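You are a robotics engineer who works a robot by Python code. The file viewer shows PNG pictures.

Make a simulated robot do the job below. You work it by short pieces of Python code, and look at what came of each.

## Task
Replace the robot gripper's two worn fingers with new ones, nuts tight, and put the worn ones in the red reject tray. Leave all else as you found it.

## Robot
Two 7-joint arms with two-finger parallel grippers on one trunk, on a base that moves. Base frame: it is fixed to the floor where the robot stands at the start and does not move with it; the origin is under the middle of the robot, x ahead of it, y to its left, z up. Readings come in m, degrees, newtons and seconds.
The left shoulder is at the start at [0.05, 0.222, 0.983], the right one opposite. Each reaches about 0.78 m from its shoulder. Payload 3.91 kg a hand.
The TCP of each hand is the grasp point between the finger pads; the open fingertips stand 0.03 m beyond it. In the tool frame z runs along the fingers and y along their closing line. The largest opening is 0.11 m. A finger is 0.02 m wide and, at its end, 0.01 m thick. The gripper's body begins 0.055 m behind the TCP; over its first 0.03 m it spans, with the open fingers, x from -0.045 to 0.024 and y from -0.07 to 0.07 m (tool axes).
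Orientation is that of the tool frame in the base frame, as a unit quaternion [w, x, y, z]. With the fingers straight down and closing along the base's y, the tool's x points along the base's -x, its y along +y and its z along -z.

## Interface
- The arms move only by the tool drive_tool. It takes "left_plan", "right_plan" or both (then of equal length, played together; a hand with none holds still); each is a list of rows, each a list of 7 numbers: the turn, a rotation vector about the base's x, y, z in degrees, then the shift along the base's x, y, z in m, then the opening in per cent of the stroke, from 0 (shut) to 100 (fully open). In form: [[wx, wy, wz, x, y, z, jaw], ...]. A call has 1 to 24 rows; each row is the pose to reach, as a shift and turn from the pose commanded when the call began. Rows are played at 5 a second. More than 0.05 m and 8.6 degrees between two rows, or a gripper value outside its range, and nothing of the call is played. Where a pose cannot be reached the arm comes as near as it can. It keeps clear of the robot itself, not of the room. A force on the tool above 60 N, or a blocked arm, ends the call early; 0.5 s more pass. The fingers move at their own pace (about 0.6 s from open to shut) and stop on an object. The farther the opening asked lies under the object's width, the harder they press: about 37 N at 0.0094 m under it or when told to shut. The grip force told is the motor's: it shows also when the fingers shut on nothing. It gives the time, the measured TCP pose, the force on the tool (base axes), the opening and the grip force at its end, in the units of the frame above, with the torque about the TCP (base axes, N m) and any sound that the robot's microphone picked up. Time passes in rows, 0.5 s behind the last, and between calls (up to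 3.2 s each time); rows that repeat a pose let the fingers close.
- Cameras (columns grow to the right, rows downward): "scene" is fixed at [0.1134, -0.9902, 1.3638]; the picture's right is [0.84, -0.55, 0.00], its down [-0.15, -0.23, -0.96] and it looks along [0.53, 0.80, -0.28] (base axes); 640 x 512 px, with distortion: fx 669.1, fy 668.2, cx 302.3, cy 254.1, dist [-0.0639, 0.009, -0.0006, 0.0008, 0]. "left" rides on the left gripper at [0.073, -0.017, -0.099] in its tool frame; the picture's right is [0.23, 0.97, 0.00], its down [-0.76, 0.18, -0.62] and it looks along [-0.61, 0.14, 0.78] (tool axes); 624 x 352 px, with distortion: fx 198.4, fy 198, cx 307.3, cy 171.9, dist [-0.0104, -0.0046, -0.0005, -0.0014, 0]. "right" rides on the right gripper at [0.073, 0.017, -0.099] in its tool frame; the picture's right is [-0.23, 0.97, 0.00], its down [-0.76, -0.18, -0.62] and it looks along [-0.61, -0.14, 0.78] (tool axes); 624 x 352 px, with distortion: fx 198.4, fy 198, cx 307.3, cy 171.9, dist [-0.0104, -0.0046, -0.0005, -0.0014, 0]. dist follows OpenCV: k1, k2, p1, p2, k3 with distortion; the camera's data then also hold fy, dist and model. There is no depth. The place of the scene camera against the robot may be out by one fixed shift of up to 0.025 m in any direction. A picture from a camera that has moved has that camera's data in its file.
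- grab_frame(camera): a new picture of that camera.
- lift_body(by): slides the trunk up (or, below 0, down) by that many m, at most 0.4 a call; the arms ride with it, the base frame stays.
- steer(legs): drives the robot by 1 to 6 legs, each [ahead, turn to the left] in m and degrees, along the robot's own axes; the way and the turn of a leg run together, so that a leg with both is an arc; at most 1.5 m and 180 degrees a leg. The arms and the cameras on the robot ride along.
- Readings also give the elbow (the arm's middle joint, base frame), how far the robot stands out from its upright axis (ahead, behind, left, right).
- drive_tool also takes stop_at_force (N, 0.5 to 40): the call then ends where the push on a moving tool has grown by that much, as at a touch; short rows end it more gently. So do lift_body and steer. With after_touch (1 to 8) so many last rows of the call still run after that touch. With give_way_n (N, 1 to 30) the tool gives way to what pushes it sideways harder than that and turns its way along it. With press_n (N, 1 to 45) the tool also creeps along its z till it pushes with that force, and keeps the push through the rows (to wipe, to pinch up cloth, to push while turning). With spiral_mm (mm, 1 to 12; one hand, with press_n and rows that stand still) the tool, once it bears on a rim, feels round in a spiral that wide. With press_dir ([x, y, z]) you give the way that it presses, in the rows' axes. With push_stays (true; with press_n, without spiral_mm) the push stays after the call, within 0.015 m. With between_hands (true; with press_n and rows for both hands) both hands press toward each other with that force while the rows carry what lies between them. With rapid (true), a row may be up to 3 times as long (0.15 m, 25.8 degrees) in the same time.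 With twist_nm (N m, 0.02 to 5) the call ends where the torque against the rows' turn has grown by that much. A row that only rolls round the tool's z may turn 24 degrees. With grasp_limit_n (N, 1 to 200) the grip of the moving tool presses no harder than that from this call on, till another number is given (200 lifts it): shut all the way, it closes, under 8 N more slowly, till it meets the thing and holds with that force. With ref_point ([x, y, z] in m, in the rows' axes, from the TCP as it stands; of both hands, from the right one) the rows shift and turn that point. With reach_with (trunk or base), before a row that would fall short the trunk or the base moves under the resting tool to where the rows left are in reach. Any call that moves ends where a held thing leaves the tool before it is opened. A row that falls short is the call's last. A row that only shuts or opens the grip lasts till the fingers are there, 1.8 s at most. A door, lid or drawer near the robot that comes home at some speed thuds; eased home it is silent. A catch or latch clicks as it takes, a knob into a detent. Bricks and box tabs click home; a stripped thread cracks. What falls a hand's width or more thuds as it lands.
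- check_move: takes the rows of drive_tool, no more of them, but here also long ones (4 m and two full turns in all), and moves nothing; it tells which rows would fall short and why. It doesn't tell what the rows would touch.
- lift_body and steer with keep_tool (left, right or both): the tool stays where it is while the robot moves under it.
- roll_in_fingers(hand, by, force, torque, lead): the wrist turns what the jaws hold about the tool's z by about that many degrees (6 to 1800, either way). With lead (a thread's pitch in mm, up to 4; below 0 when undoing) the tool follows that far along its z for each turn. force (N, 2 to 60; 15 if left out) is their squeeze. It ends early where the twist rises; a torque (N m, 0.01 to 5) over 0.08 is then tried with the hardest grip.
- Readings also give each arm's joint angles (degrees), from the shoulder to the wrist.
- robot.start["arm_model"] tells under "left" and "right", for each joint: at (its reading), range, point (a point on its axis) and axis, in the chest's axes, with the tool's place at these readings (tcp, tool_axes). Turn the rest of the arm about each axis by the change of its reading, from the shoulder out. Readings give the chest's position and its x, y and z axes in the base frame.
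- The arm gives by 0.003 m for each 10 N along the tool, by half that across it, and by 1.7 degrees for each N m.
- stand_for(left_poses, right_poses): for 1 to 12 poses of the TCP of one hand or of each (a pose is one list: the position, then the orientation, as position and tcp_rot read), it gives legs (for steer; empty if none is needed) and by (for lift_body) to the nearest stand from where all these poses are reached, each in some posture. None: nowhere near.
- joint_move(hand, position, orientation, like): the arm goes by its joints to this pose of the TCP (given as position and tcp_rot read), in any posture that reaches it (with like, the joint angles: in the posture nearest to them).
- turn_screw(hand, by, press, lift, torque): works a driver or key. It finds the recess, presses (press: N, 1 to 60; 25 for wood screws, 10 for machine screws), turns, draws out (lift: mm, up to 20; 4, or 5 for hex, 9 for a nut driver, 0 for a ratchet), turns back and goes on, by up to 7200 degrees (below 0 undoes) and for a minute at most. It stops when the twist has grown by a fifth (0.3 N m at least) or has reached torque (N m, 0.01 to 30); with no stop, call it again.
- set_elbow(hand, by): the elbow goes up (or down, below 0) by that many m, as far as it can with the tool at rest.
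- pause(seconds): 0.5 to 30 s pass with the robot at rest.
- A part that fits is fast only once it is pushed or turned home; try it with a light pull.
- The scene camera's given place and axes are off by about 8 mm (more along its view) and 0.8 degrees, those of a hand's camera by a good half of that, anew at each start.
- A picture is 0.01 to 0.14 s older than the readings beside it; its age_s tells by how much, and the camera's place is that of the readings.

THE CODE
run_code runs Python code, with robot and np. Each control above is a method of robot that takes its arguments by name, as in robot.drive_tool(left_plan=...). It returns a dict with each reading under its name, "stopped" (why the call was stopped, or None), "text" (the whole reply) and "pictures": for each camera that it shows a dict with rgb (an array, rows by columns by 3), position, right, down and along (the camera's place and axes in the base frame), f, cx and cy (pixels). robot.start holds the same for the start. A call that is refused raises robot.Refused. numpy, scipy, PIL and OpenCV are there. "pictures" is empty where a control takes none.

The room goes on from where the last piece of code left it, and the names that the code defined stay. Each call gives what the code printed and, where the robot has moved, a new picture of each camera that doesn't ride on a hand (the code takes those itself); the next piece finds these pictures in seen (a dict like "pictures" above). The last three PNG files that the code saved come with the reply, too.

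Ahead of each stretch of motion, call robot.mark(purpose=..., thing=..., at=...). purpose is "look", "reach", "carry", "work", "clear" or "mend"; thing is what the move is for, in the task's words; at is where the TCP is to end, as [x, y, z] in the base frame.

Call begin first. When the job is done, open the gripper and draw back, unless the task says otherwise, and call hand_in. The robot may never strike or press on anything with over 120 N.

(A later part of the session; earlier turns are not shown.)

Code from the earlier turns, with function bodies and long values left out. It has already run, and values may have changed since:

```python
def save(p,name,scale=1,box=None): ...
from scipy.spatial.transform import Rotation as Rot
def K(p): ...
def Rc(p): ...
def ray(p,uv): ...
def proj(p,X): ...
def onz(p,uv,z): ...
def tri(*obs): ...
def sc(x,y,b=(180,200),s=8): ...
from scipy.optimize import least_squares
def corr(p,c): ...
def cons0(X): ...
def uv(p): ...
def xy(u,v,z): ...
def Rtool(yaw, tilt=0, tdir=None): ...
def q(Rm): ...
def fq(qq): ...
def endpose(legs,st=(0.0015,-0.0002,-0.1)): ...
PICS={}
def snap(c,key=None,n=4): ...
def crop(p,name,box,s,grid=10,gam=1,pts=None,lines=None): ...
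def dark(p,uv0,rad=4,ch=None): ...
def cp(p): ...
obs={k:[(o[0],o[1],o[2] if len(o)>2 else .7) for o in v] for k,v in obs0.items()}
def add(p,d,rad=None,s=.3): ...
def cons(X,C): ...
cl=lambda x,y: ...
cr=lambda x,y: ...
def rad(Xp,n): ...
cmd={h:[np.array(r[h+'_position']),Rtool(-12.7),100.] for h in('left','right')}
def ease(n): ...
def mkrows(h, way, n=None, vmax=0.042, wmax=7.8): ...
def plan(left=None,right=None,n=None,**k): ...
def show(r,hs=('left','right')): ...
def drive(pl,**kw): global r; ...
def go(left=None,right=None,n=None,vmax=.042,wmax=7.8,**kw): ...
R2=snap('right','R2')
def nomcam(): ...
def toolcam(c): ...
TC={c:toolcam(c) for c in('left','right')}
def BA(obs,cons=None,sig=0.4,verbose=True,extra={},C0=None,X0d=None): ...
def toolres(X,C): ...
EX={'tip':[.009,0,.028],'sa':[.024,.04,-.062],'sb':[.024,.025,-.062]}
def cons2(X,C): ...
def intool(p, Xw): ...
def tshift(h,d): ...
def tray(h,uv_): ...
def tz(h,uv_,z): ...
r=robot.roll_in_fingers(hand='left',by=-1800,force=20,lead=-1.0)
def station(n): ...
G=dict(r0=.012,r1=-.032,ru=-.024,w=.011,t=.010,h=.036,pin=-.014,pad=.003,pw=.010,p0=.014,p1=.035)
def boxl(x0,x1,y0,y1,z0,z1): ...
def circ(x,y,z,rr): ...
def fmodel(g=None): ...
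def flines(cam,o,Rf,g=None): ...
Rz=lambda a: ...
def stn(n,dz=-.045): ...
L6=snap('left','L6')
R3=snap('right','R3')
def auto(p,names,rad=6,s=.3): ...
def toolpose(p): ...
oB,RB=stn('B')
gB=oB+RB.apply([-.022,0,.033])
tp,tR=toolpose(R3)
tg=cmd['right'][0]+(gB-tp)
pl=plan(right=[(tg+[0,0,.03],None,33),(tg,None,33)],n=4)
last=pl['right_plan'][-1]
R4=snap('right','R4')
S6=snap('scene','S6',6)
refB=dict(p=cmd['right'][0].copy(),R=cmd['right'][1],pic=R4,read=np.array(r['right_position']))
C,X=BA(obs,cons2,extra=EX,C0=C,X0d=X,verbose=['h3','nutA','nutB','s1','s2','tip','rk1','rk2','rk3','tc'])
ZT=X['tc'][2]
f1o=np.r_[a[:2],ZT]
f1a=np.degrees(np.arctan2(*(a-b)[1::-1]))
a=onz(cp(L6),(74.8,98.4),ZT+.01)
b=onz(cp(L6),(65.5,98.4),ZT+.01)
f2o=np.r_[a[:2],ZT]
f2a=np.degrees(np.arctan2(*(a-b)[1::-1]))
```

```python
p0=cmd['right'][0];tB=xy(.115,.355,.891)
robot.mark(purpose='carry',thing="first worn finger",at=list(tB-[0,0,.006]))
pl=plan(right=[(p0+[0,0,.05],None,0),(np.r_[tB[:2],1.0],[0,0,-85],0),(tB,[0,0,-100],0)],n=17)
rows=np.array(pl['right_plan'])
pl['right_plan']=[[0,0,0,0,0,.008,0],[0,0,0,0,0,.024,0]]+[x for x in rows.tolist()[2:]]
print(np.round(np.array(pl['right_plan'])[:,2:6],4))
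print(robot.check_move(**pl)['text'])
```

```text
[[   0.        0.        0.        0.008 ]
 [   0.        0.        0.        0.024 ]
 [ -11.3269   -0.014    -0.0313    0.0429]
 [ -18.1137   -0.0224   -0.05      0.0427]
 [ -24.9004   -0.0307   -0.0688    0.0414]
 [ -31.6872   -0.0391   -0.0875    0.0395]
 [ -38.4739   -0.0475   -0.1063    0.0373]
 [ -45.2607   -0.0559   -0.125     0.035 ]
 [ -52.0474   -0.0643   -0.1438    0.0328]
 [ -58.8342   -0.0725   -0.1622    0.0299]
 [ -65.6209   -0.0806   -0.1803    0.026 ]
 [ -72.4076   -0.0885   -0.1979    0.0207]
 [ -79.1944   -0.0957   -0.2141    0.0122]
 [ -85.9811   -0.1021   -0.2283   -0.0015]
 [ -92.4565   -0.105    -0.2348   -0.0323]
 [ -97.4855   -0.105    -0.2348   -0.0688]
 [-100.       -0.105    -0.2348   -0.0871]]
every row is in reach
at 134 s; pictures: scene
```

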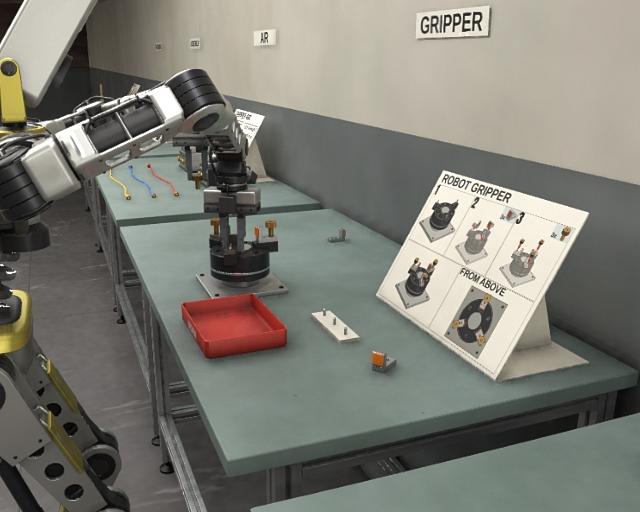

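```python
def plan_pre(h,pre,way,**k):
    keep=list(cmd[h]);cmd[h]=[keep[0]+np.array(pre[-1][3:6]),keep[1],pre[-1][6]]
    rows=mkrows(h,way,**k);cmd[h]=keep
    rows[:,3:6]+=np.array(pre[-1][3:6])
    return {h+'_plan':[list(x) for x in pre]+rows.tolist()}
pl=plan_pre('right',[[0,0,0,0,0,.008,0],[0,0,0,0,0,.026,0]],[(p0+[-.003,-.007,.045],[0,0,-3],0),(np.r_[tB[:2],1.0],[0,0,-85],0),(tB,[0,0,-100],0)])
drive(pl)
if not r['stopped']:
    drive({'right_plan':[[0,0,0,0,0,-.004,0],[0,0,0,0,0,-.008,0],[0,0,0,0,0,-.011,0]]},stop_at_force=3)
R5=snap('right','R5');save(R5,'r.png',2)
S7=snap('scene','S7',8);crop(S7,'c.png',(195,200,285,280),12,gam=.7)
```

```text
t 137.5 stopped: None
right [0.6336, -0.0214, 0.8906] err mm [ 2.1  0.3 -0.4] deg [ 0.05  0.1  -0.14] F [-0.1, 0.3, -0.8] T [-0.03, 0.0, 0.01] open 0.0213 grip 37.0 J [104.2, 49.6, -123.9, 113.7, -90.5, 65.4, 101.2]
>> right joints allow a turn about the tool's z of: [70.0, -270.0]
t 138.7 stopped: stopped in row 3 (right hand): the force on the tool changed by as much as was asked; the commanded pose now lies on the row's line, as far along as the tool got
right [0.6333, -0.0206, 0.8831] err mm [0. 0. 0.] deg [0. 0. 0.] F [0.4, -0.3, 1.5] T [0.02, -0.03, -0.01] open 0.0213 grip 36.6 J [103.3, 49.2, -124.0, 113.2, -91.2, 64.7, 101.3]
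>> right joints allow a turn about the tool's z of: [70.0, -270.0]
>> stopped in row 3 (right hand): the force on the tool changed by as much as was asked; the commanded pose now lies on the row's line, as far along as the tool got
at 139 s; pictures: scene, r.png, c.png
```

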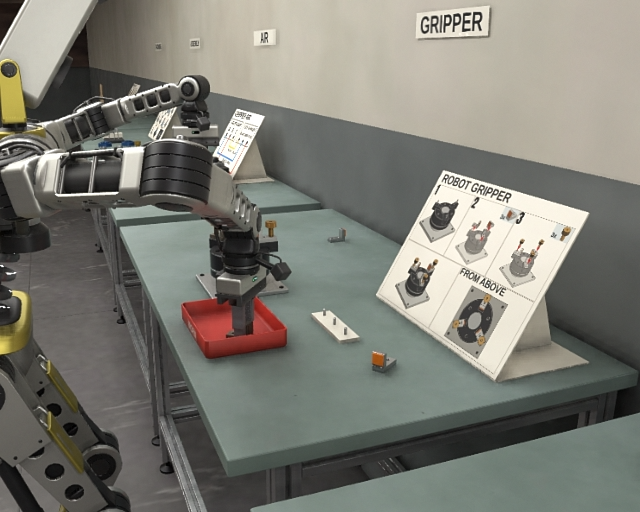

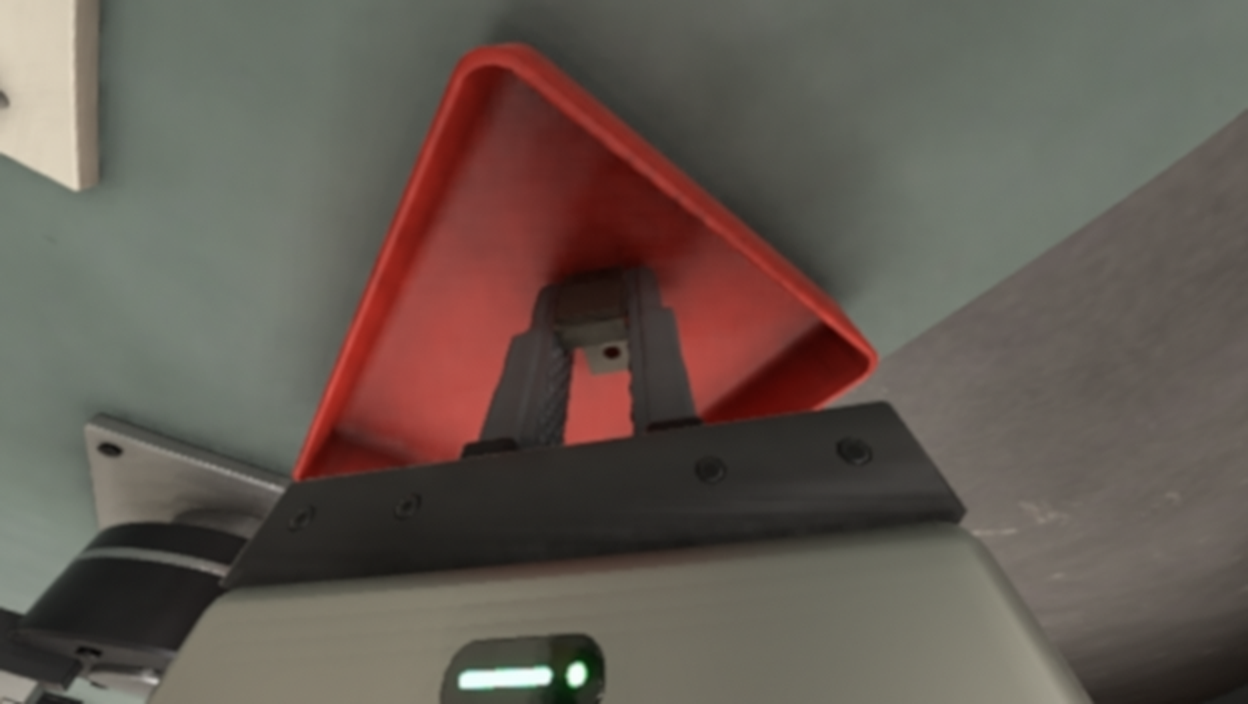

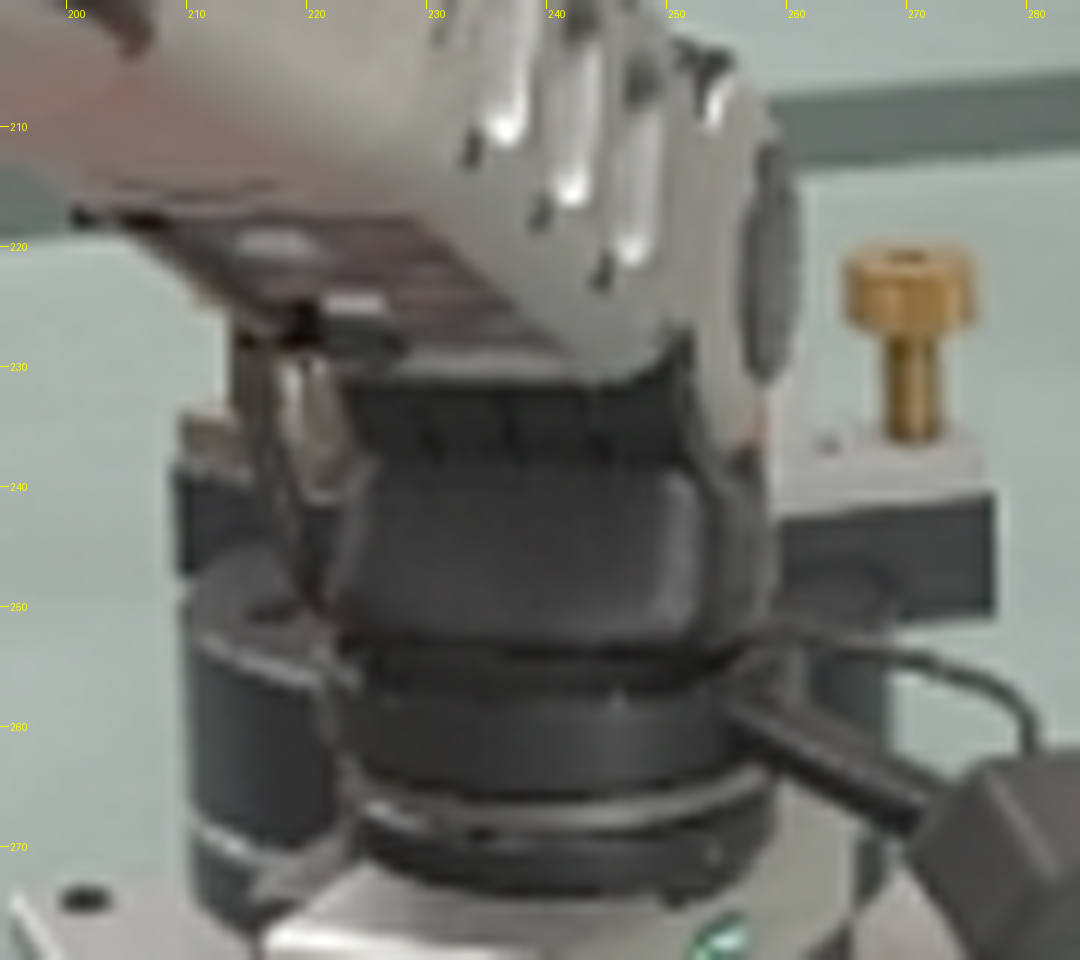

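```python
g1=f1o+Rz(f1a).apply([-.022,0,.033]);print(g1)
p0=cmd['right'][0];Rg=Rtool(f1a);w=(Rg*cmd['right'][1].inv()).as_rotvec(degrees=True);print(w)
pl=plan_pre('right',[[0,0,0,0,0,0,33],[0,0,0,0,0,0,33],[0,0,0,0,0,.015,33],[0,0,0,0,0,.045,33]],[(p0+[.01,-.015,.085],w*.08,33),(np.r_[g1[:2]+[-.01,.02],.965],w*.92,35),(np.r_[g1[:2]+[-.001,-.001],.93],w,35)])
t=robot.check_move(**pl)['text'];print(len(pl['right_plan']),t)
if t.startswith('every'):
    robot.mark(purpose='reach',thing="first new finger",at=list(g1))
    drive(pl)
    R6=snap('right','R6');save(R6,'r.png',2)
    crop(R6,'a.png',(265,90,355,170),12,gam=.8,lines=flines(cp(R6),f1o,Rz(f1a)))
    S7=snap('scene','S7',8);crop(S7,'c.png',(195,200,285,280),12,gam=.7)
```

```text
[ 0.7671 -0.2442  0.8813]
[  -0.1303   -0.0252 -105.7026]
19 every row is in reach
t 143.2 stopped: None
right [0.7647, -0.2449, 0.932] err mm [-1.4  0.3  2. ] deg [-0.02  0.11 -0.15] F [-1.1, 0.1, 0.4] T [0.02, -0.03, -0.03] open 0.0378 grip 0.0 J [96.9, 39.2, -119.7, 45.2, -67.9, 76.4, 147.4]
>> right joints allow a turn about the tool's z of: [20.0, -320.0]
at 143 s; pictures: scene, r.png, a.png, c.png
```

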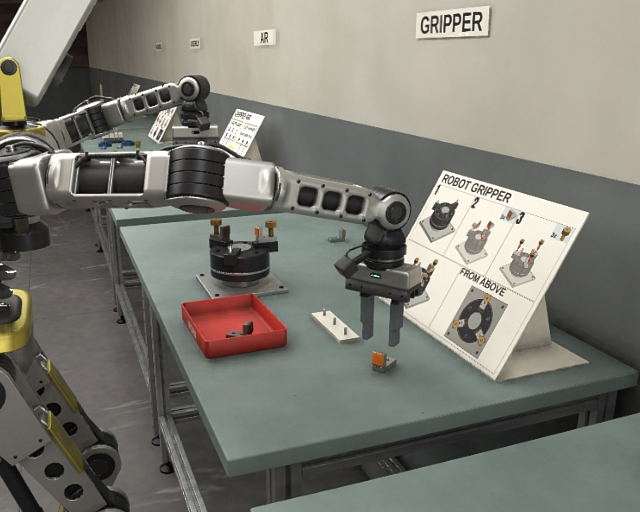

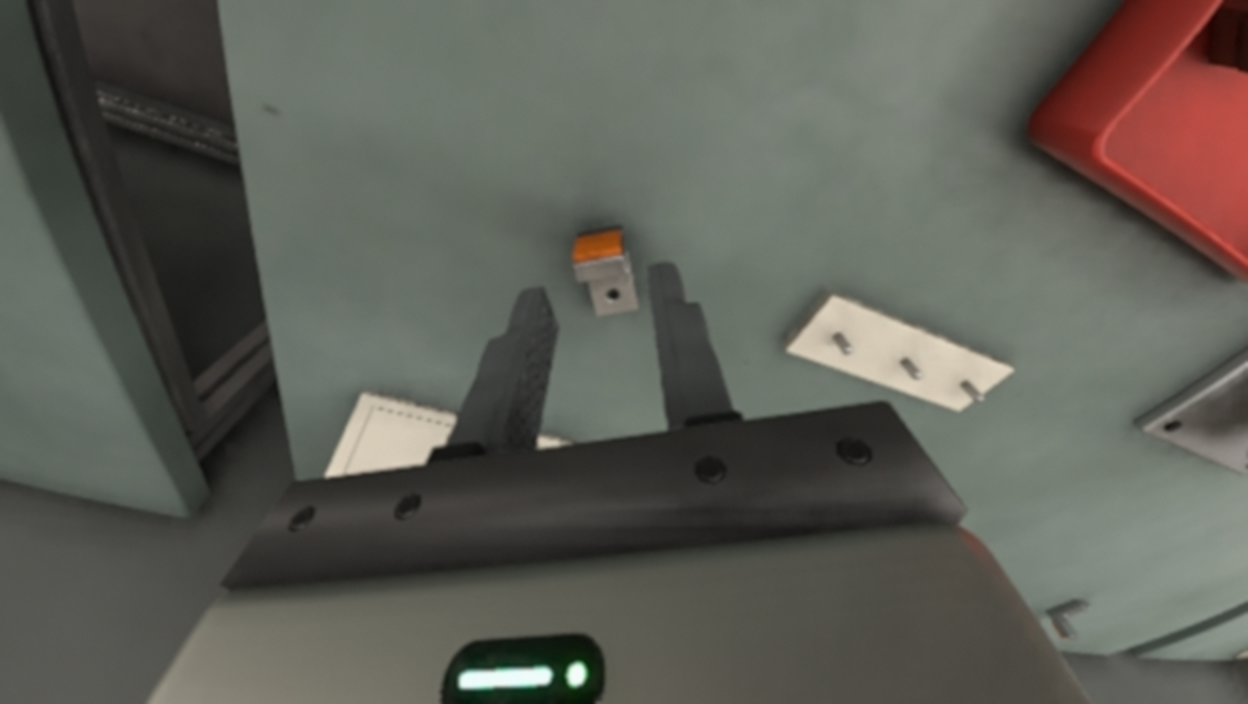

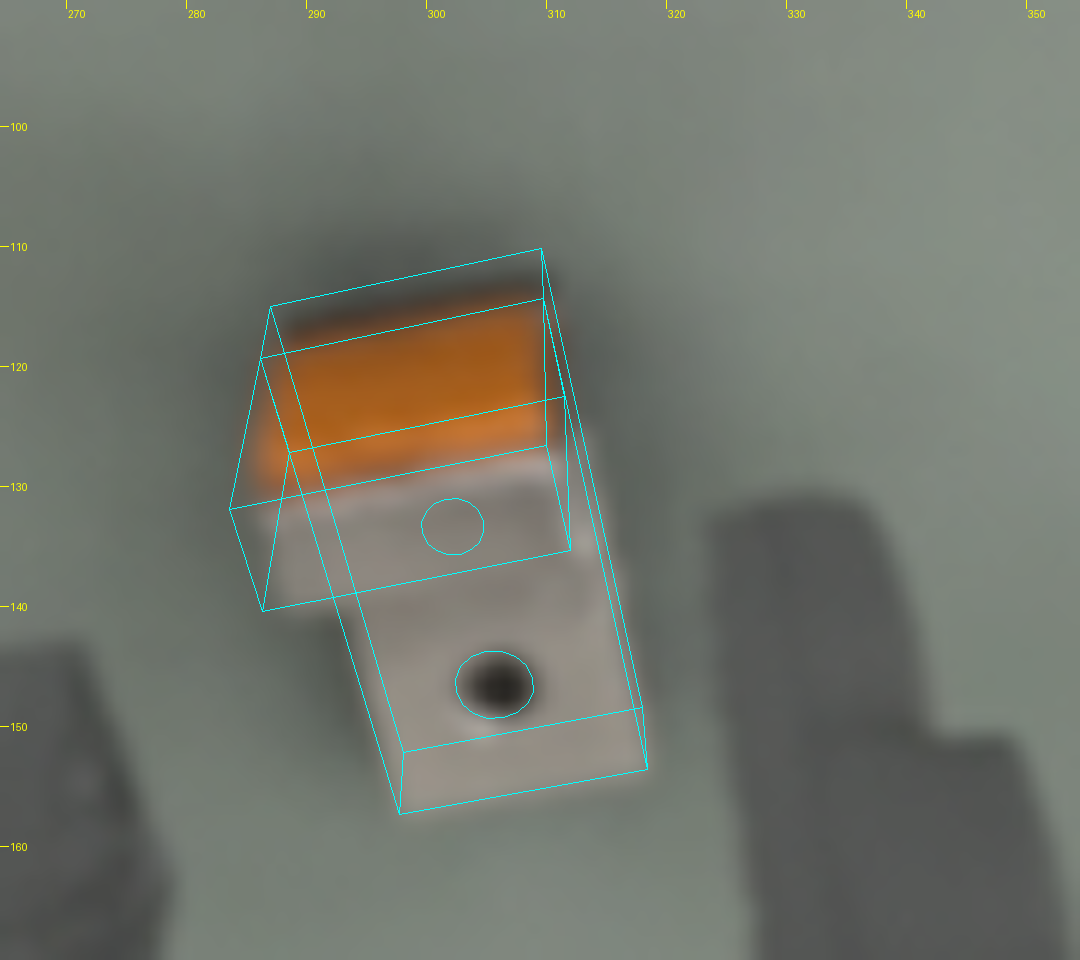

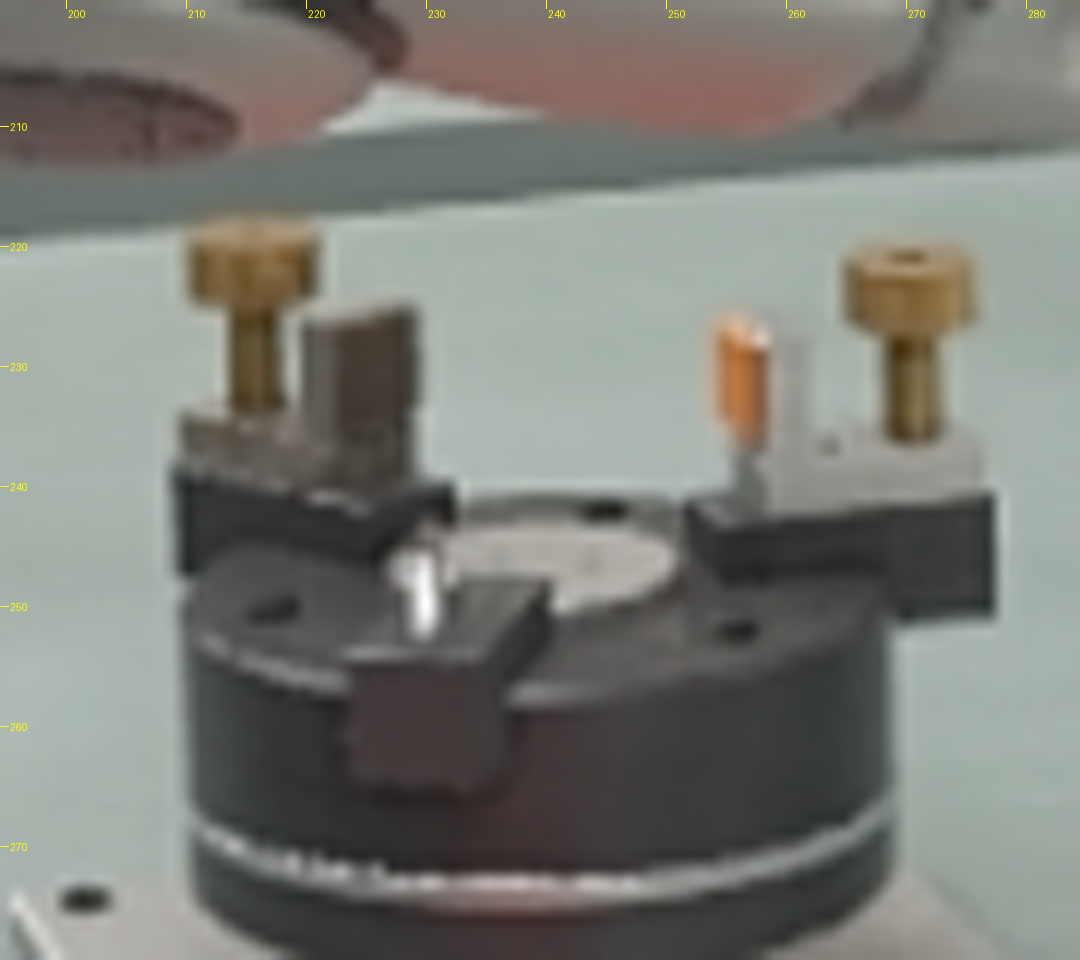

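```python
add(R6,{'rk1':(414.7,146.3),'rk3':(392.5,174.7),'rk2':(506.8,184.8),'speck2':(135,54.5)},None,.7);auto(R6,['h3'],6,.6)
C,X=BA(obs,cons2,extra=EX,C0=C,X0d=X,verbose=['h3','rk1','rk2','rk3','tc','speck2'])
cen=(X['nutA']+X['nutB']+X['nutC'])/3;ZT=X['tc'][2]
a=onz(cp(R6),(305.7,147),ZT+.01);b=onz(cp(R6),(299.2,133.6),ZT+.035);f1a=np.degrees(np.arctan2(*(a-b)[1::-1]));f1o=np.r_[a[:2],ZT];print(a,b,np.linalg.norm((a-b)[:2]),f1a)
oB,RB=stn('B');tp4,tR4=toolpose(R4);rel=RB.inv().apply(tp4-oB);print('worn grasp rel',rel,(tR4*Rtool(station('B')).inv()).as_rotvec(degrees=True))
tp,tR=toolpose(R6);g1=f1o+Rz(f1a).apply([rel[0],0,rel[2]]);dy=(Rtool(f1a)*tR.inv()).as_rotvec(degrees=True);print(g1-tp,dy)
```

```text
h3 [585.8 213.1] [585.98 212.4 ]
rk1 [ 0.7708 -0.1256  0.8557] [[0.0, 0.2], [-0.1, 0.4], [-0.5, 0.0], [-0.4, 0.1], [0.2, -0.1], [-0.3, 0.1], [-0.4, -0.2], [0.2, 0.3]]
rk2 [0.8007 0.012  0.8555] [[-0.3, -0.1], [0.4, 0.1], [-0.1, 0.7], [-0.2, -0.7], [0.5, 0.1], [0.2, 0.1], [0.2, 0.2], [0.7, 0.4], [0.3, -0.8]]
tc [ 0.4398 -0.3385  0.8483] [[-0.2, -0.1], [0.3, 0.5], [-0.7, 0.2], [-0.1, -0.5], [0.4, -0.1]]
h3 [0.8269 0.1679 0.8594] [[0.0, -0.2], [-0.1, 0.0], [0.0, 0.1], [0.1, 0.1], [-0.1, -0.1], [-0.0, 0.4]]
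rk3 [ 0.8099 -0.1331  0.8559] [[-0.5, 0.0], [1.1, -0.2], [0.2, 0.3], [0.0, -0.6], [-0.3, 0.5], [-0.5, 0.2]]
speck2 [ 0.7311 -0.3851  0.8481] [[0.3, -0.3], [-0.3, -0.2], [-0.2, -0.0]]
scene [ 0.6856  0.3974 -0.0269] [ 16.9473  21.5367 -10.0004] sd [0.16 0.14 0.17] [3.3 4.2 4. ]
left [ 0.3305 -0.004  -0.2282] [-0.9978 -2.556  -3.6869] sd [0.11 0.09 0.1 ] [0.3 1.4 1.8]
right [-0.0519 -0.4976  0.6253] [ 4.3619 -3.7805 -3.1977] sd [0.1  0.09 0.09] [0.3 1.4 1.8]
[ 0.7883 -0.2363  0.8583] [ 0.7615 -0.2458  0.8833] 0.028389015379282796 19.58893595419272
worn grasp rel [-0.0201  0.0003  0.0324] [-0.1186  0.5426  0.2983]
[ 0.0047  0.001  -0.0508] [ 0.0855 -0.1398 -2.276 ]
at 143 s; pictures: none, as the robot has not moved
```

```python
tg=cmd['right'][0]+(g1-tp);w=np.array([0,0,dy[2]])
pl=plan(right=[(tg+[0,0,.032],w,33),(tg,w,33)],n=4)
last=pl['right_plan'][-1]
pl['right_plan']+=[last,last[:6]+[0],last[:6]+[0]]
drive(pl)
R7=snap('right','R7')
def ftool(h,o,Rf): return flines(corr(TC[h],C[h]),o,Rf)
o4=intool(R4,oB)[0];Rf4=tR4.inv()*RB
crop(R7,'a.png',(265,120,335,195),14,gam=.7,lines=ftool('right',o4,Rf4))
crop(R5,'b.png',(265,120,335,195),14,gam=.5,lines=ftool('right',o4,Rf4))
```

```text
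t 145.0 stopped: None
right [0.7692, -0.2429, 0.8812] err mm [-1.5  1.3  2. ] deg [ 0.02 -0.11  0.26] F [1.1, -0.1, 0.0] T [0.0, 0.0, 0.01] open 0.0218 grip 36.7 J [89.6, 36.1, -118.8, 39.5, -67.0, 71.8, 147.2]
>> left_mean force: [0.2, -0.07, -0.67]
>> right_mean force: [-0.2, -0.07, 0.13]
>> right joints allow a turn about the tool's z of: [20.0, -320.0]
at 145 s; pictures: scene, a.png, b.png
```

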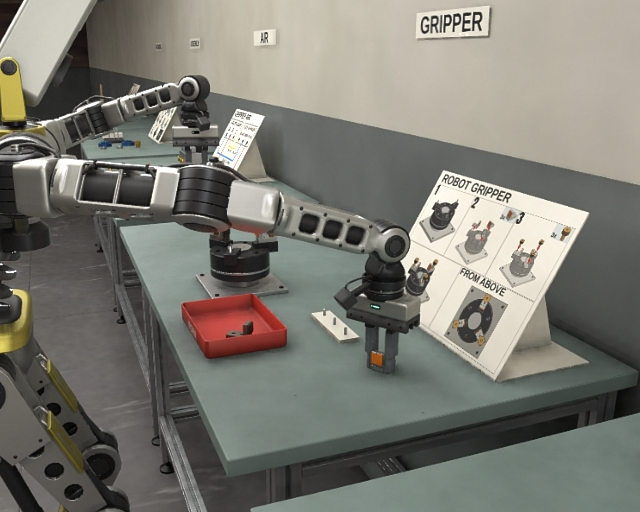

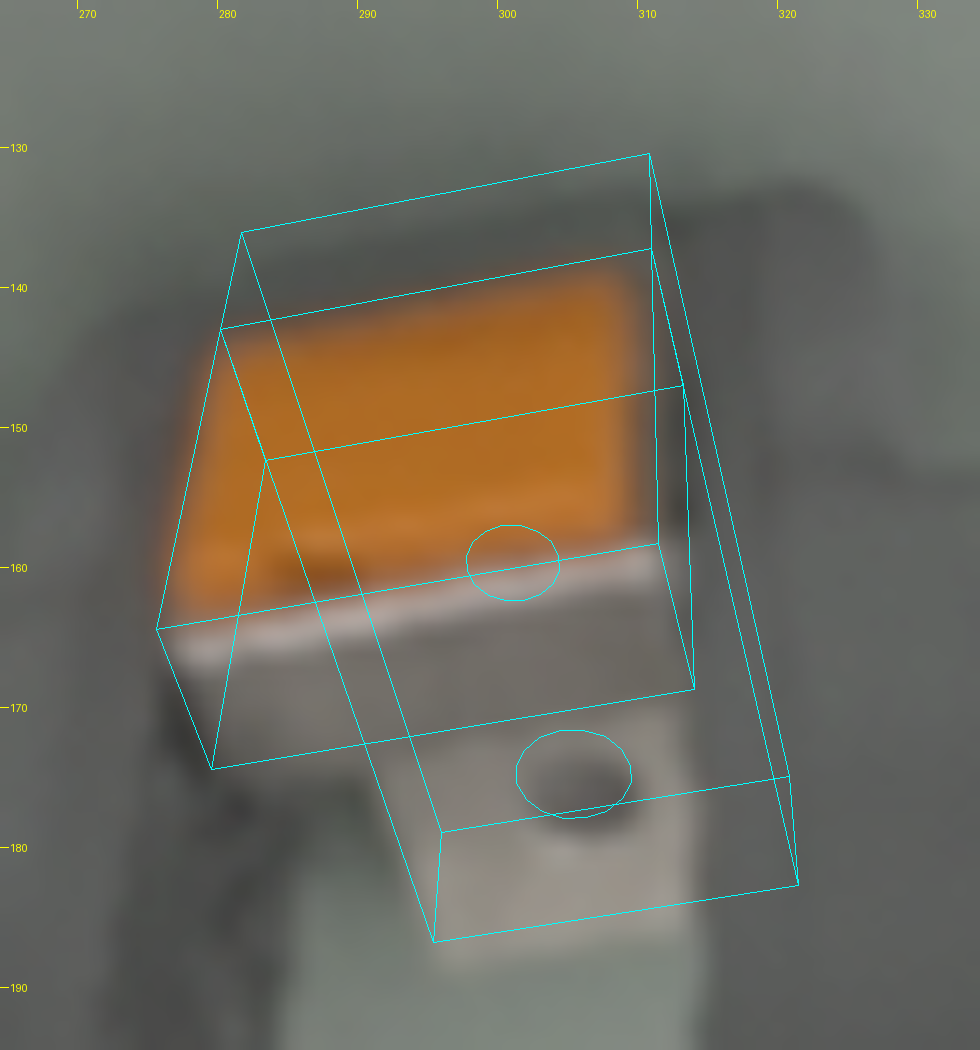

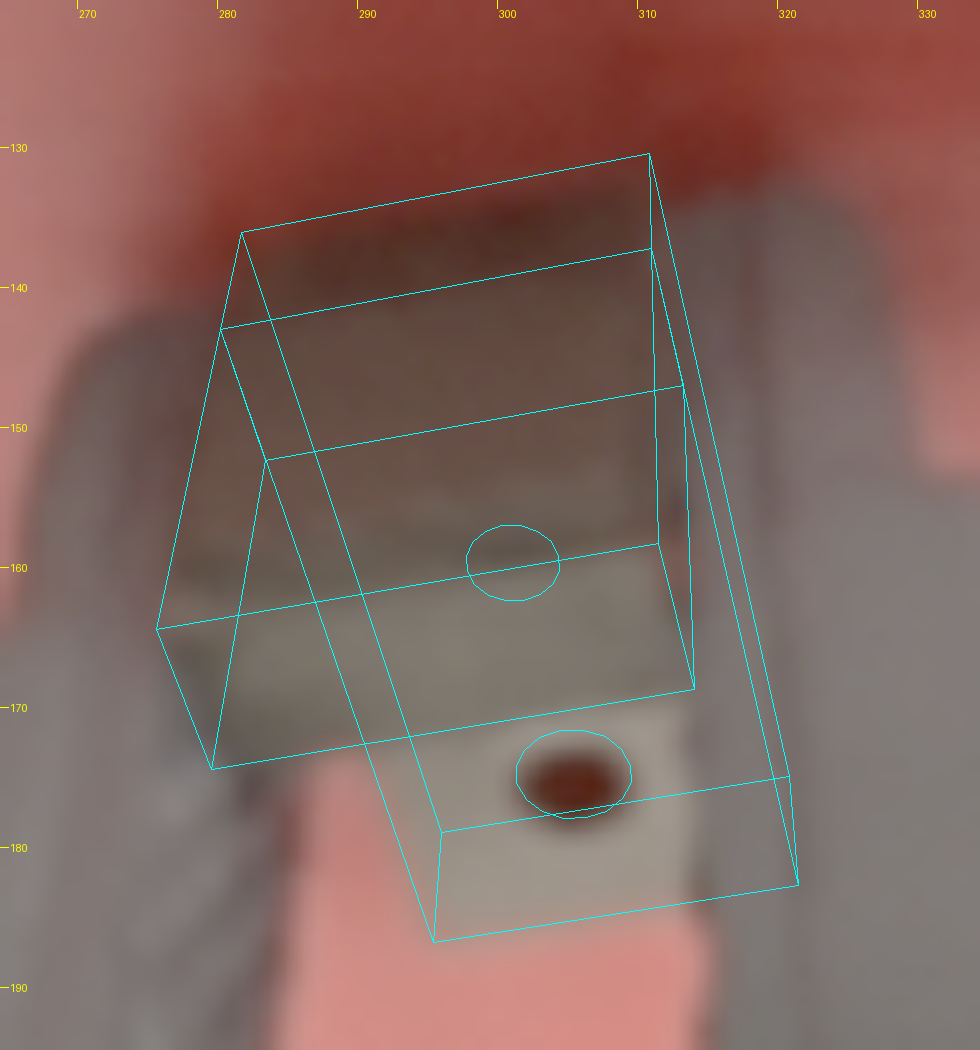

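```python
p0=cmd['right'][0];w=(refB['R']*cmd['right'][1].inv()).as_rotvec(degrees=True);print(w)
yawd=w[2]%360;print(yawd)
hov=refB['p']+RB.apply([-.0009,0,0])+[0,0,.031]
robot.mark(purpose='carry',thing="first new finger",at=list(hov-[0,0,.031]))
def drive_long(h,rows,**kw):
    rows=np.array(rows);n=len(rows);k=int(np.ceil(n/24));cuts=[0]+[min(24*(i+1),n) for i in range(k)]
    base=np.zeros(7)
    for a,b in zip(cuts[:-1],cuts[1:]):
        part=rows[a:b].copy();part[:,3:6]-=base[3:6]
        for i in range(len(part)):
            rv=(Rot.from_rotvec(part[i,:3],degrees=True)*Rot.from_rotvec(base[:3],degrees=True).inv()).as_rotvec(degrees=True)
            if a>0: part[i,:3]=rv
        drive({h+'_plan':part.tolist()},**kw)
        if r['stopped']: return
        base=rows[b-1]
pl=plan(right=[(p0+[0,0,.06],[0,0,8],0),(np.array([.73,0.05,1.05]),[0,0,150],0),(hov+[0,-.02,.04],[0,0,yawd-5],0),(hov,[0,0,yawd],0)],wmax=8.4)
rows=np.array(pl['right_plan']);print(len(rows));print(np.round(np.c_[rows[:,2],rows[:,3:6]+p0],3))
print(robot.check_move(right_plan=rows[1::2].tolist())['text'])
```

```text
[  -0.       -0.     -151.9839]
208.01613140321288
27
[[  2.724   0.771  -0.244   0.9  ]
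 [ 10.208   0.77   -0.236   0.929]
 [ 18.379   0.767  -0.221   0.941]
 [ 26.55    0.765  -0.205   0.95 ]
 [ 34.72    0.763  -0.188   0.958]
 [ 42.891   0.761  -0.172   0.965]
 [ 51.062   0.758  -0.155   0.972]
 [ 59.233   0.756  -0.138   0.979]
 [ 67.403   0.754  -0.121   0.986]
 [ 75.574   0.751  -0.104   0.992]
 [ 83.745   0.749  -0.087   0.998]
 [ 91.916   0.747  -0.07    1.005]
 [100.086   0.744  -0.053   1.011]
 [108.257   0.742  -0.036   1.017]
 [116.428   0.74   -0.019   1.023]
 [124.599   0.738  -0.002   1.029]
 [132.769   0.736   0.016   1.034]
 [140.94    0.735   0.035   1.039]
 [149.111   0.733   0.053   1.043]
 [157.282   0.733   0.072   1.047]
 [165.452   0.732   0.092   1.049]
 [173.623   0.733   0.114   1.05 ]
 [181.794   0.734   0.136   1.049]
 [189.964   0.735   0.158   1.049]
 [198.135   0.736   0.181   1.045]
 [205.732   0.737   0.205   1.027]
 [208.016   0.737   0.214   1.009]]
every row is in reach
at 145 s; pictures: scene
```

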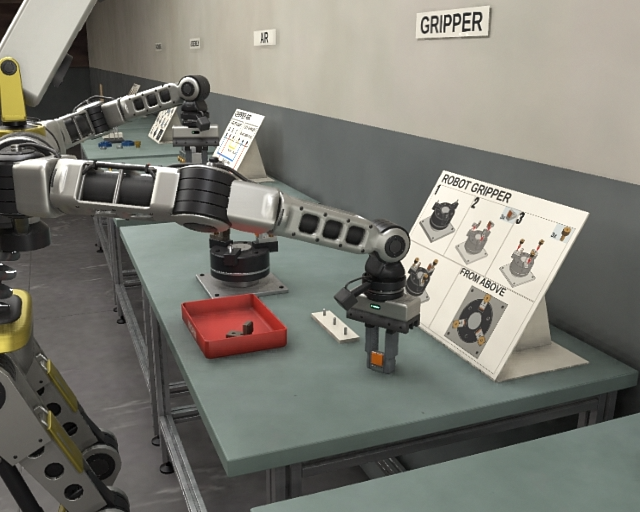

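```python
drive_long('right',rows)
R8=snap('right','R8');S8=snap('scene','S8',8)
auto(R8,['nutA'],10);auto(R8,['h3'],8)
save(R8,'r.png',2)
crop(R8,'a.png',(265,110,335,195),12,gam=.7,lines=ftool('right',o4,Rf4))
crop(S8,'c.png',(205,215,265,270),16,gam=.7)
```

```text
t 150.3 stopped: None
right [0.7357, 0.16, 1.0503] err mm [0.4 1.5 1.7] deg [ 0.17 -0.19  0.03] F [0.4, 0.1, -0.5] T [-0.02, -0.04, -0.01] open 0.0218 grip 36.9 J [109.2, 14.6, -100.7, 84.6, -70.9, 86.2, 25.3]
>> right joints allow a turn about the tool's z of: [170.0, -200.0]
t 151.3 stopped: None
right [0.7352, 0.2142, 1.0108] err mm [-1.9  0.5  1.7] deg [0.06 0.15 0.23] F [-0.8, 0.5, -0.9] T [-0.02, 0.0, 0.03] open 0.0218 grip 37.2 J [104.0, 5.8, -100.6, 80.8, -74.5, 83.5, 12.3]
>> right joints allow a turn about the tool's z of: [190.0, -180.0]
nutA [134.7  30. ] [131.83  29.87]
h3 [385.7  52.6] [385.62  52.52]
at 151 s; pictures: scene, r.png, a.png, c.png
```

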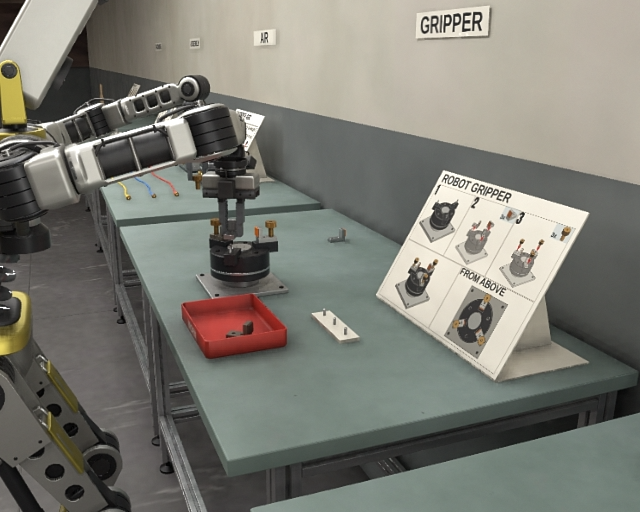

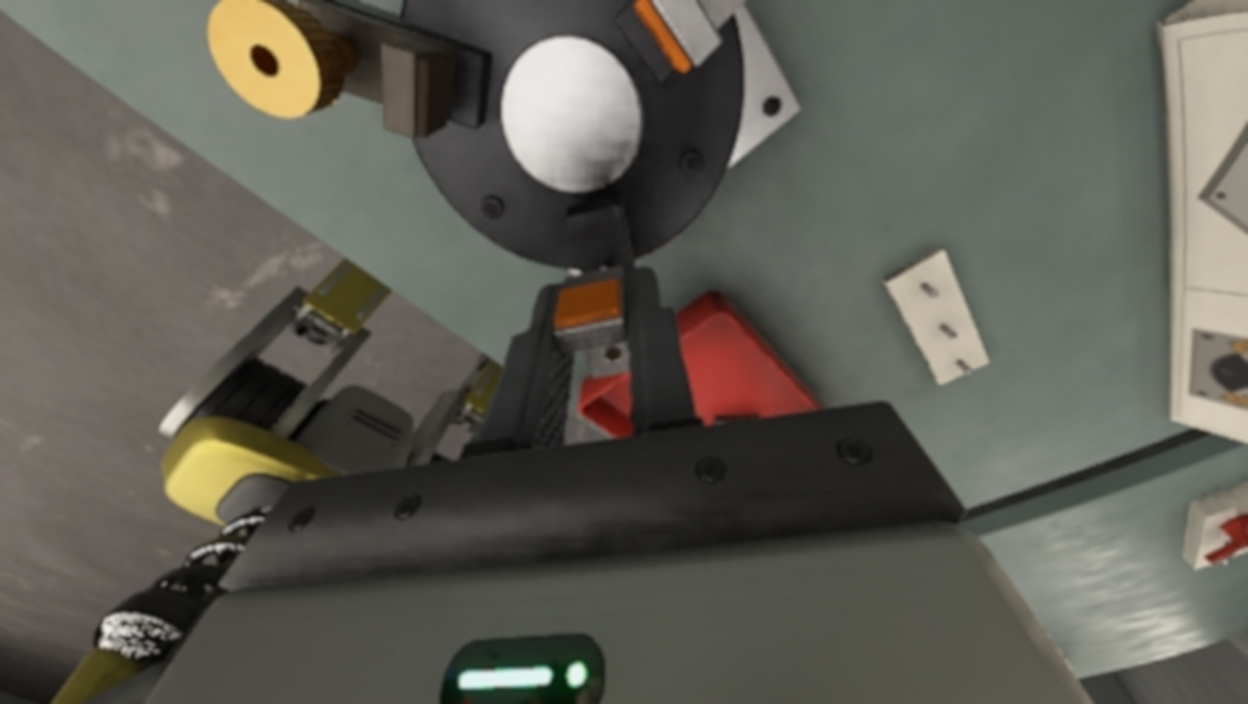

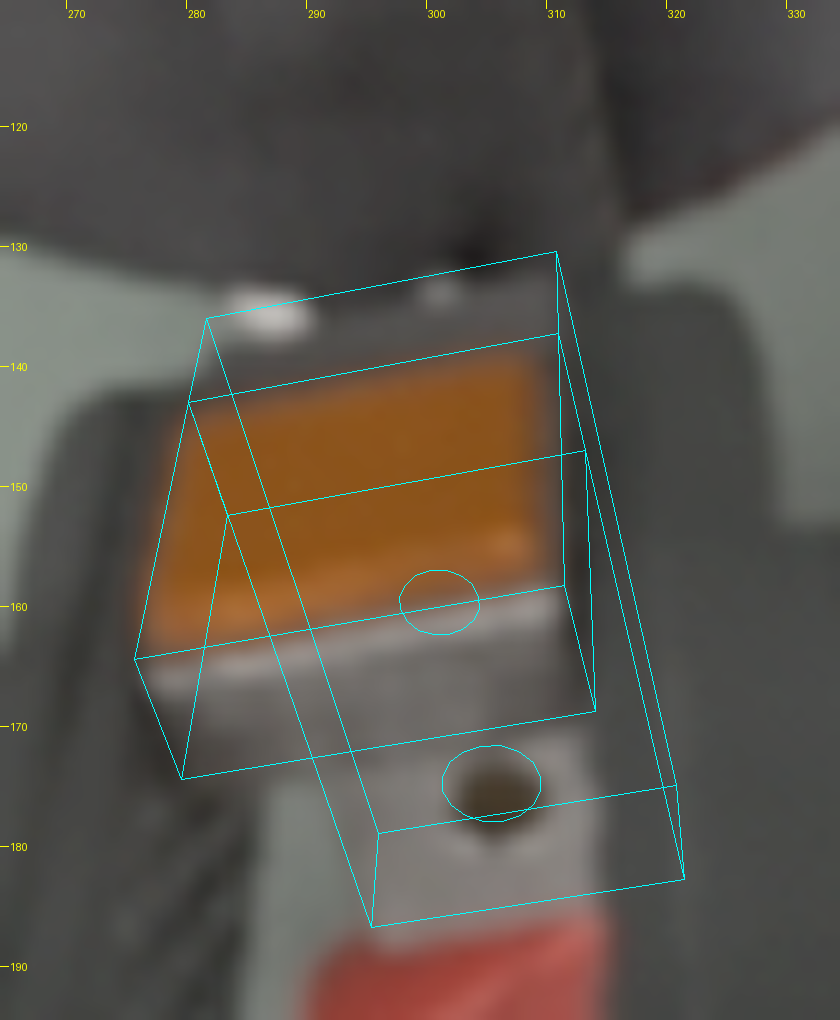

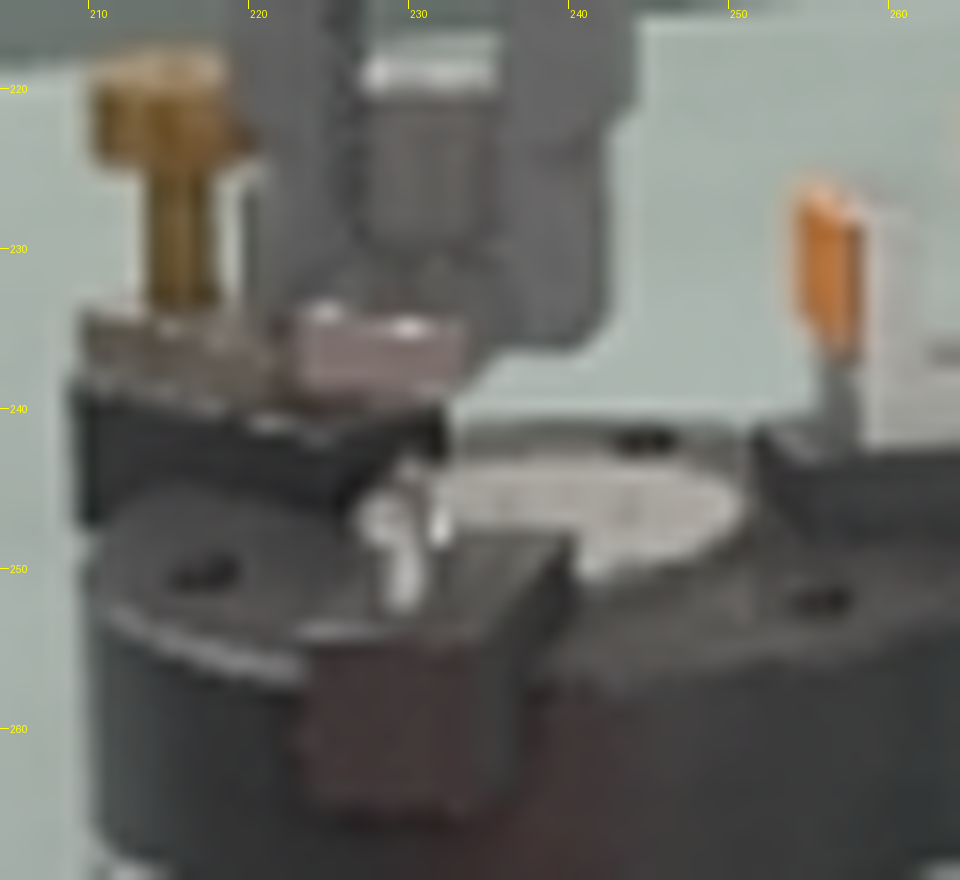

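```python
from scipy.ndimage import map_coordinates
def disc(p,z=None,c0=None,r0=.021,sgn=-1,span=.004,ch=None):
    z=.9365 if z is None else z;c0=np.array(cen if c0 is None else c0,float);c0[2]=z
    g=p['rgb'].astype(float);g=g.mean(2) if ch is None else g@np.array(ch);pc=cp(p)
    for it in range(2):
        pts=[]
        for a in np.radians(np.arange(0,360,6)):
            rr=np.linspace(r0-span,r0+span,41);Pw=c0+np.outer(rr,[np.cos(a),np.sin(a),0]);u=proj(pc,Pw)
            if u[:,1].min()<1 or u[:,1].max()>350 or u[:,0].min()<1 or u[:,0].max()>622: continue
            v=map_coordinates(g,[u[:,1],u[:,0]],order=3,prefilter=False) if False else map_coordinates(g,[u[:,1],u[:,0]],order=1)
            d=sgn*np.gradient(v);k=d.argmax()
            if sgn*(v[-3:].mean()-v[:3].mean())<30: continue
            w=np.clip(d-.5*d[k],0,None);pts.append((w@Pw)/w.sum())
        pts=np.array(pts)
        s=least_squares(lambda x:(np.hypot(pts[:,0]-x[0],pts[:,1]-x[1])-x[2])/.0002,[c0[0],c0[1],r0],loss='cauchy',x_scale=.001)
        c0=np.r_[s.x[:2],z];r0=s.x[2]
    return tuple(proj(pc,c0)[0]),r0,len(pts),np.median(abs(s.fun))*.2
obs['disc']=[]
for k in['L2','L3','R3','R4','R8','L1','R1']:
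    u,rr,n_,e=disc(PICS[k]);print(k,np.round(u,2),rr,n_,e);obs['disc'].append((PICS[k],u,.3))
add(R8,{'s1':(246,103),'s2':(345.5,80)},None,.8)
add(R8,{'rk2':(442,140.3),'rk1':(469.3,192.5),'rk3':(494,181)},None,.8)
def cons3(X,C): return cons2(X,C)+list(((X['nutA']+X['nutB']+X['nutC'])/3-X['disc'])[:2]/.0002)
C,X=BA(obs,cons3,extra=EX,C0=C,X0d=X,verbose=['h3','nutA','disc','s1','s2','rk1','rk2','rk3'])
cen=(X['nutA']+X['nutB']+X['nutC'])/3
oB,RB=stn('B');tp4,tR4=toolpose(R4);tp8,tR8=toolpose(R8)
print('hover - seat (radial,tang,z) mm',RB.inv().apply(tp8-tp4)*1000,(tR8*tR4.inv()).as_rotvec(degrees=True))
hw=tz('right',dark(R5,(305.3,175.5),6),o4[2]-.01);hn=tz('right',(305.6,176.4),o4[2]-.01);print(hw,hn)
print('hole new - hole worn',RB.inv().apply(tp8+tR8.apply(hn)-tp4-tR4.apply(hw))*1000)
```

```text
Traceback (most recent call last):
  File "code35", line 21, in <module>
    u,rr,n_,e=disc(PICS[k]);print(k,np.round(u,2),rr,n_,e);obs['disc'].append((PICS[k],u,.3))
              ~~~~^^^^^^^^^
  File "code35", line 16, in disc
    s=least_squares(lambda x:(np.hypot(pts[:,0]-x[0],pts[:,1]-x[1])-x[2])/.0002,[c0[0],c0[1],r0],loss='cauchy',x_scale=.001)
  File "code35", line 16, in <lambda>
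    s=least_squares(lambda x:(np.hypot(pts[:,0]-x[0],pts[:,1]-x[1])-x[2])/.0002,[c0[0],c0[1],r0],loss='cauchy',x_scale=.001)
                                       ~~~^^^^^
IndexError: too many indices for array: array is 1-dimensional, but 2 were indexed
at 151 s; pictures: none, as the robot has not moved
```

```python
print([np.linalg.norm((onz(cp(R8),u,.9365)-cen)[:2]) for u in[(250.5,55),(320.5,58),(284,17.5),(288,95.5)]])
rd=np.mean([np.linalg.norm((onz(cp(R8),u,.9365)-cen)[:2]) for u in[(250.5,55),(320.5,58),(284,17.5),(288,95.5)]])
obs['disc']=[]
for k in['L2','L3','R3','R4','R8','L1','R1']:
    u,rr,n_,e=disc(PICS[k],r0=rd);print(k,np.round(u,2),rr,n_,e);obs['disc'].append((PICS[k],u,.3))
add(R8,{'s1':(246,103),'s2':(345.5,80)},None,.8)
add(R8,{'rk2':(442,140.3),'rk1':(469.3,192.5),'rk3':(494,181)},None,.8)
def cons3(X,C): return cons2(X,C)+list(((X['nutA']+X['nutB']+X['nutC'])/3-X['disc'])[:2]/.0002)
C,X=BA(obs,cons3,extra=EX,C0=C,X0d=X,verbose=['h3','nutA','disc','s1','s2','rk1','rk2','rk3'])
cen=(X['nutA']+X['nutB']+X['nutC'])/3
oB,RB=stn('B');tp4,tR4=toolpose(R4);tp8,tR8=toolpose(R8)
print('hover - seat (radial,tang,z) mm',RB.inv().apply(tp8-tp4)*1000,(tR8*tR4.inv()).as_rotvec(degrees=True))
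hw=tz('right',dark(R5,(305.3,175.5),6),o4[2]-.01);hn=tz('right',(305.6,176.4),o4[2]-.01);print(hw,hn)
print('hole new - hole worn',RB.inv().apply(tp8+tR8.apply(hn)-tp4-tR4.apply(hw))*1000)
```

```text
[np.float64(0.027726434050419514), np.float64(0.0258839358105713), np.float64(0.026068573318866826), np.float64(0.027131148941169306)]
L2 [373.89  80.59] 0.026914837449368567 60 0.14777901782405364
L3 [389.37  96.99] 0.027038411719455178 60 0.14893388685447392
R3 [289.82  61.64] 0.026458098815316355 60 0.09971205940629765
R4 [280.14  71.94] 0.026600427951030604 60 0.1002442181939553
R8 [285.34  60.84] 0.026690727928299046 60 0.09164046875434484
L1 [163.49 114.7 ] 0.027122862181378687 50 0.17751263235421533
R1 [426.44 106.39] 0.027551035854791992 56 0.16901940113893224
nutA [0.7496 0.3231 0.9907] [[-0.3, -0.1], [-0.1, 0.0], [0.0, 0.0], [-0.1, 0.0], [-0.1, 0.0], [-0.0, 0.0], [0.1, -0.0]]
rk1 [ 0.7707 -0.1256  0.856 ] [[0.0, 0.2], [-0.2, 0.4], [-0.5, 0.0], [-0.4, 0.1], [0.2, -0.1], [-0.3, 0.2], [-0.4, -0.1], [0.3, 0.3], [0.2, -0.4]]
rk2 [0.8007 0.0122 0.8557] [[-0.3, -0.1], [0.4, 0.1], [0.1, 0.8], [-0.2, -0.7], [0.6, 0.1], [0.3, 0.1], [0.1, 0.2], [0.7, 0.4], [0.3, -0.7], [0.1, 0.6]]
h3 [0.8269 0.168  0.8596] [[0.1, -0.2], [-0.1, 0.1], [-0.0, 0.1], [0.1, 0.1], [-0.1, -0.0], [-0.0, 0.4], [-0.1, 0.0]]
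s1 [0.7228 0.2642 0.9353] [[0.2, 0.0], [0.2, 0.0], [-0.3, -0.1], [1.3, -0.2], [0.1, -0.1], [0.2, -0.5], [0.3, -0.1]]
s2 [0.7871 0.2059 0.9352] [[0.1, 0.2], [0.9, -0.6], [0.5, 0.5], [0.2, 0.1], [-0.1, -0.6], [0.2, 0.2], [-0.2, 0.2], [-0.2, 0.5]]
rk3 [ 0.8099 -0.1331  0.8561] [[-0.5, 0.0], [1.1, -0.2], [0.2, 0.3], [0.0, -0.6], [-0.3, 0.7], [-0.5, 0.2], [-0.1, -0.4]]
disc [0.7716 0.2535 0.9395] [[-0.0, -0.0], [0.0, -0.1], [0.0, -0.0], [0.1, -0.1], [0.0, -0.1], [-0.3, -0.0], [0.1, 0.1]]
scene [ 0.6746  0.4041 -0.0208] [16.99   21.5817 -9.8722] sd [0.16 0.14 0.17] [3.3 4.2 3.9]
left [ 0.3529 -0.019  -0.2298] [-1.0561 -2.6224 -3.8143] sd [0.11 0.09 0.09] [0.3 1.4 1.8]
right [-0.0456 -0.4882  0.6354] [ 4.4351 -3.8162 -3.2746] sd [0.1  0.08 0.09] [0.3 1.4 1.8]
hover - seat (radial,tang,z) mm [ 1.0442 -0.8872 32.1427] [ 0.125  -0.4241 -0.0965]
[-0.0208 -0.0005  0.0225] [-0.0215 -0.0005  0.0225]
hole new - hole worn [ 1.5334 -0.8762 32.0037]
at 151 s; pictures: none, as the robot has not moved
```

```python
d=RB.apply([-.0014,.0009,0])
drive({'right_plan':[[0,0,0,d[0],d[1],-z,0] for z in(.005,.010,.015,.020,.025,.029,.032,.035)]},stop_at_force=6)
R9=snap('right','R9');S9=snap('scene','S9',8)
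crop(R9,'a.png',(265,110,335,195),12,gam=.7,lines=ftool('right',o4,Rf4))
crop(S9,'c.png',(205,215,265,270),16,gam=.7)
print(refB['read'])
```

```text
t 153.3 stopped: None
right [0.7359, 0.2157, 0.9783] err mm [-2.8  1.5  4.2] deg [-0.1  -0.05 -0.03] F [-0.9, -0.8, 4.2] T [-0.07, 0.07, 0.0] open 0.0218 grip 36.7 J [100.9, 5.4, -102.7, 80.9, -77.2, 80.4, 12.8]
>> right joints allow a turn about the tool's z of: [180.0, -180.0]
[0.7366 0.2152 0.9781]
at 153 s; pictures: scene, a.png, c.png
```

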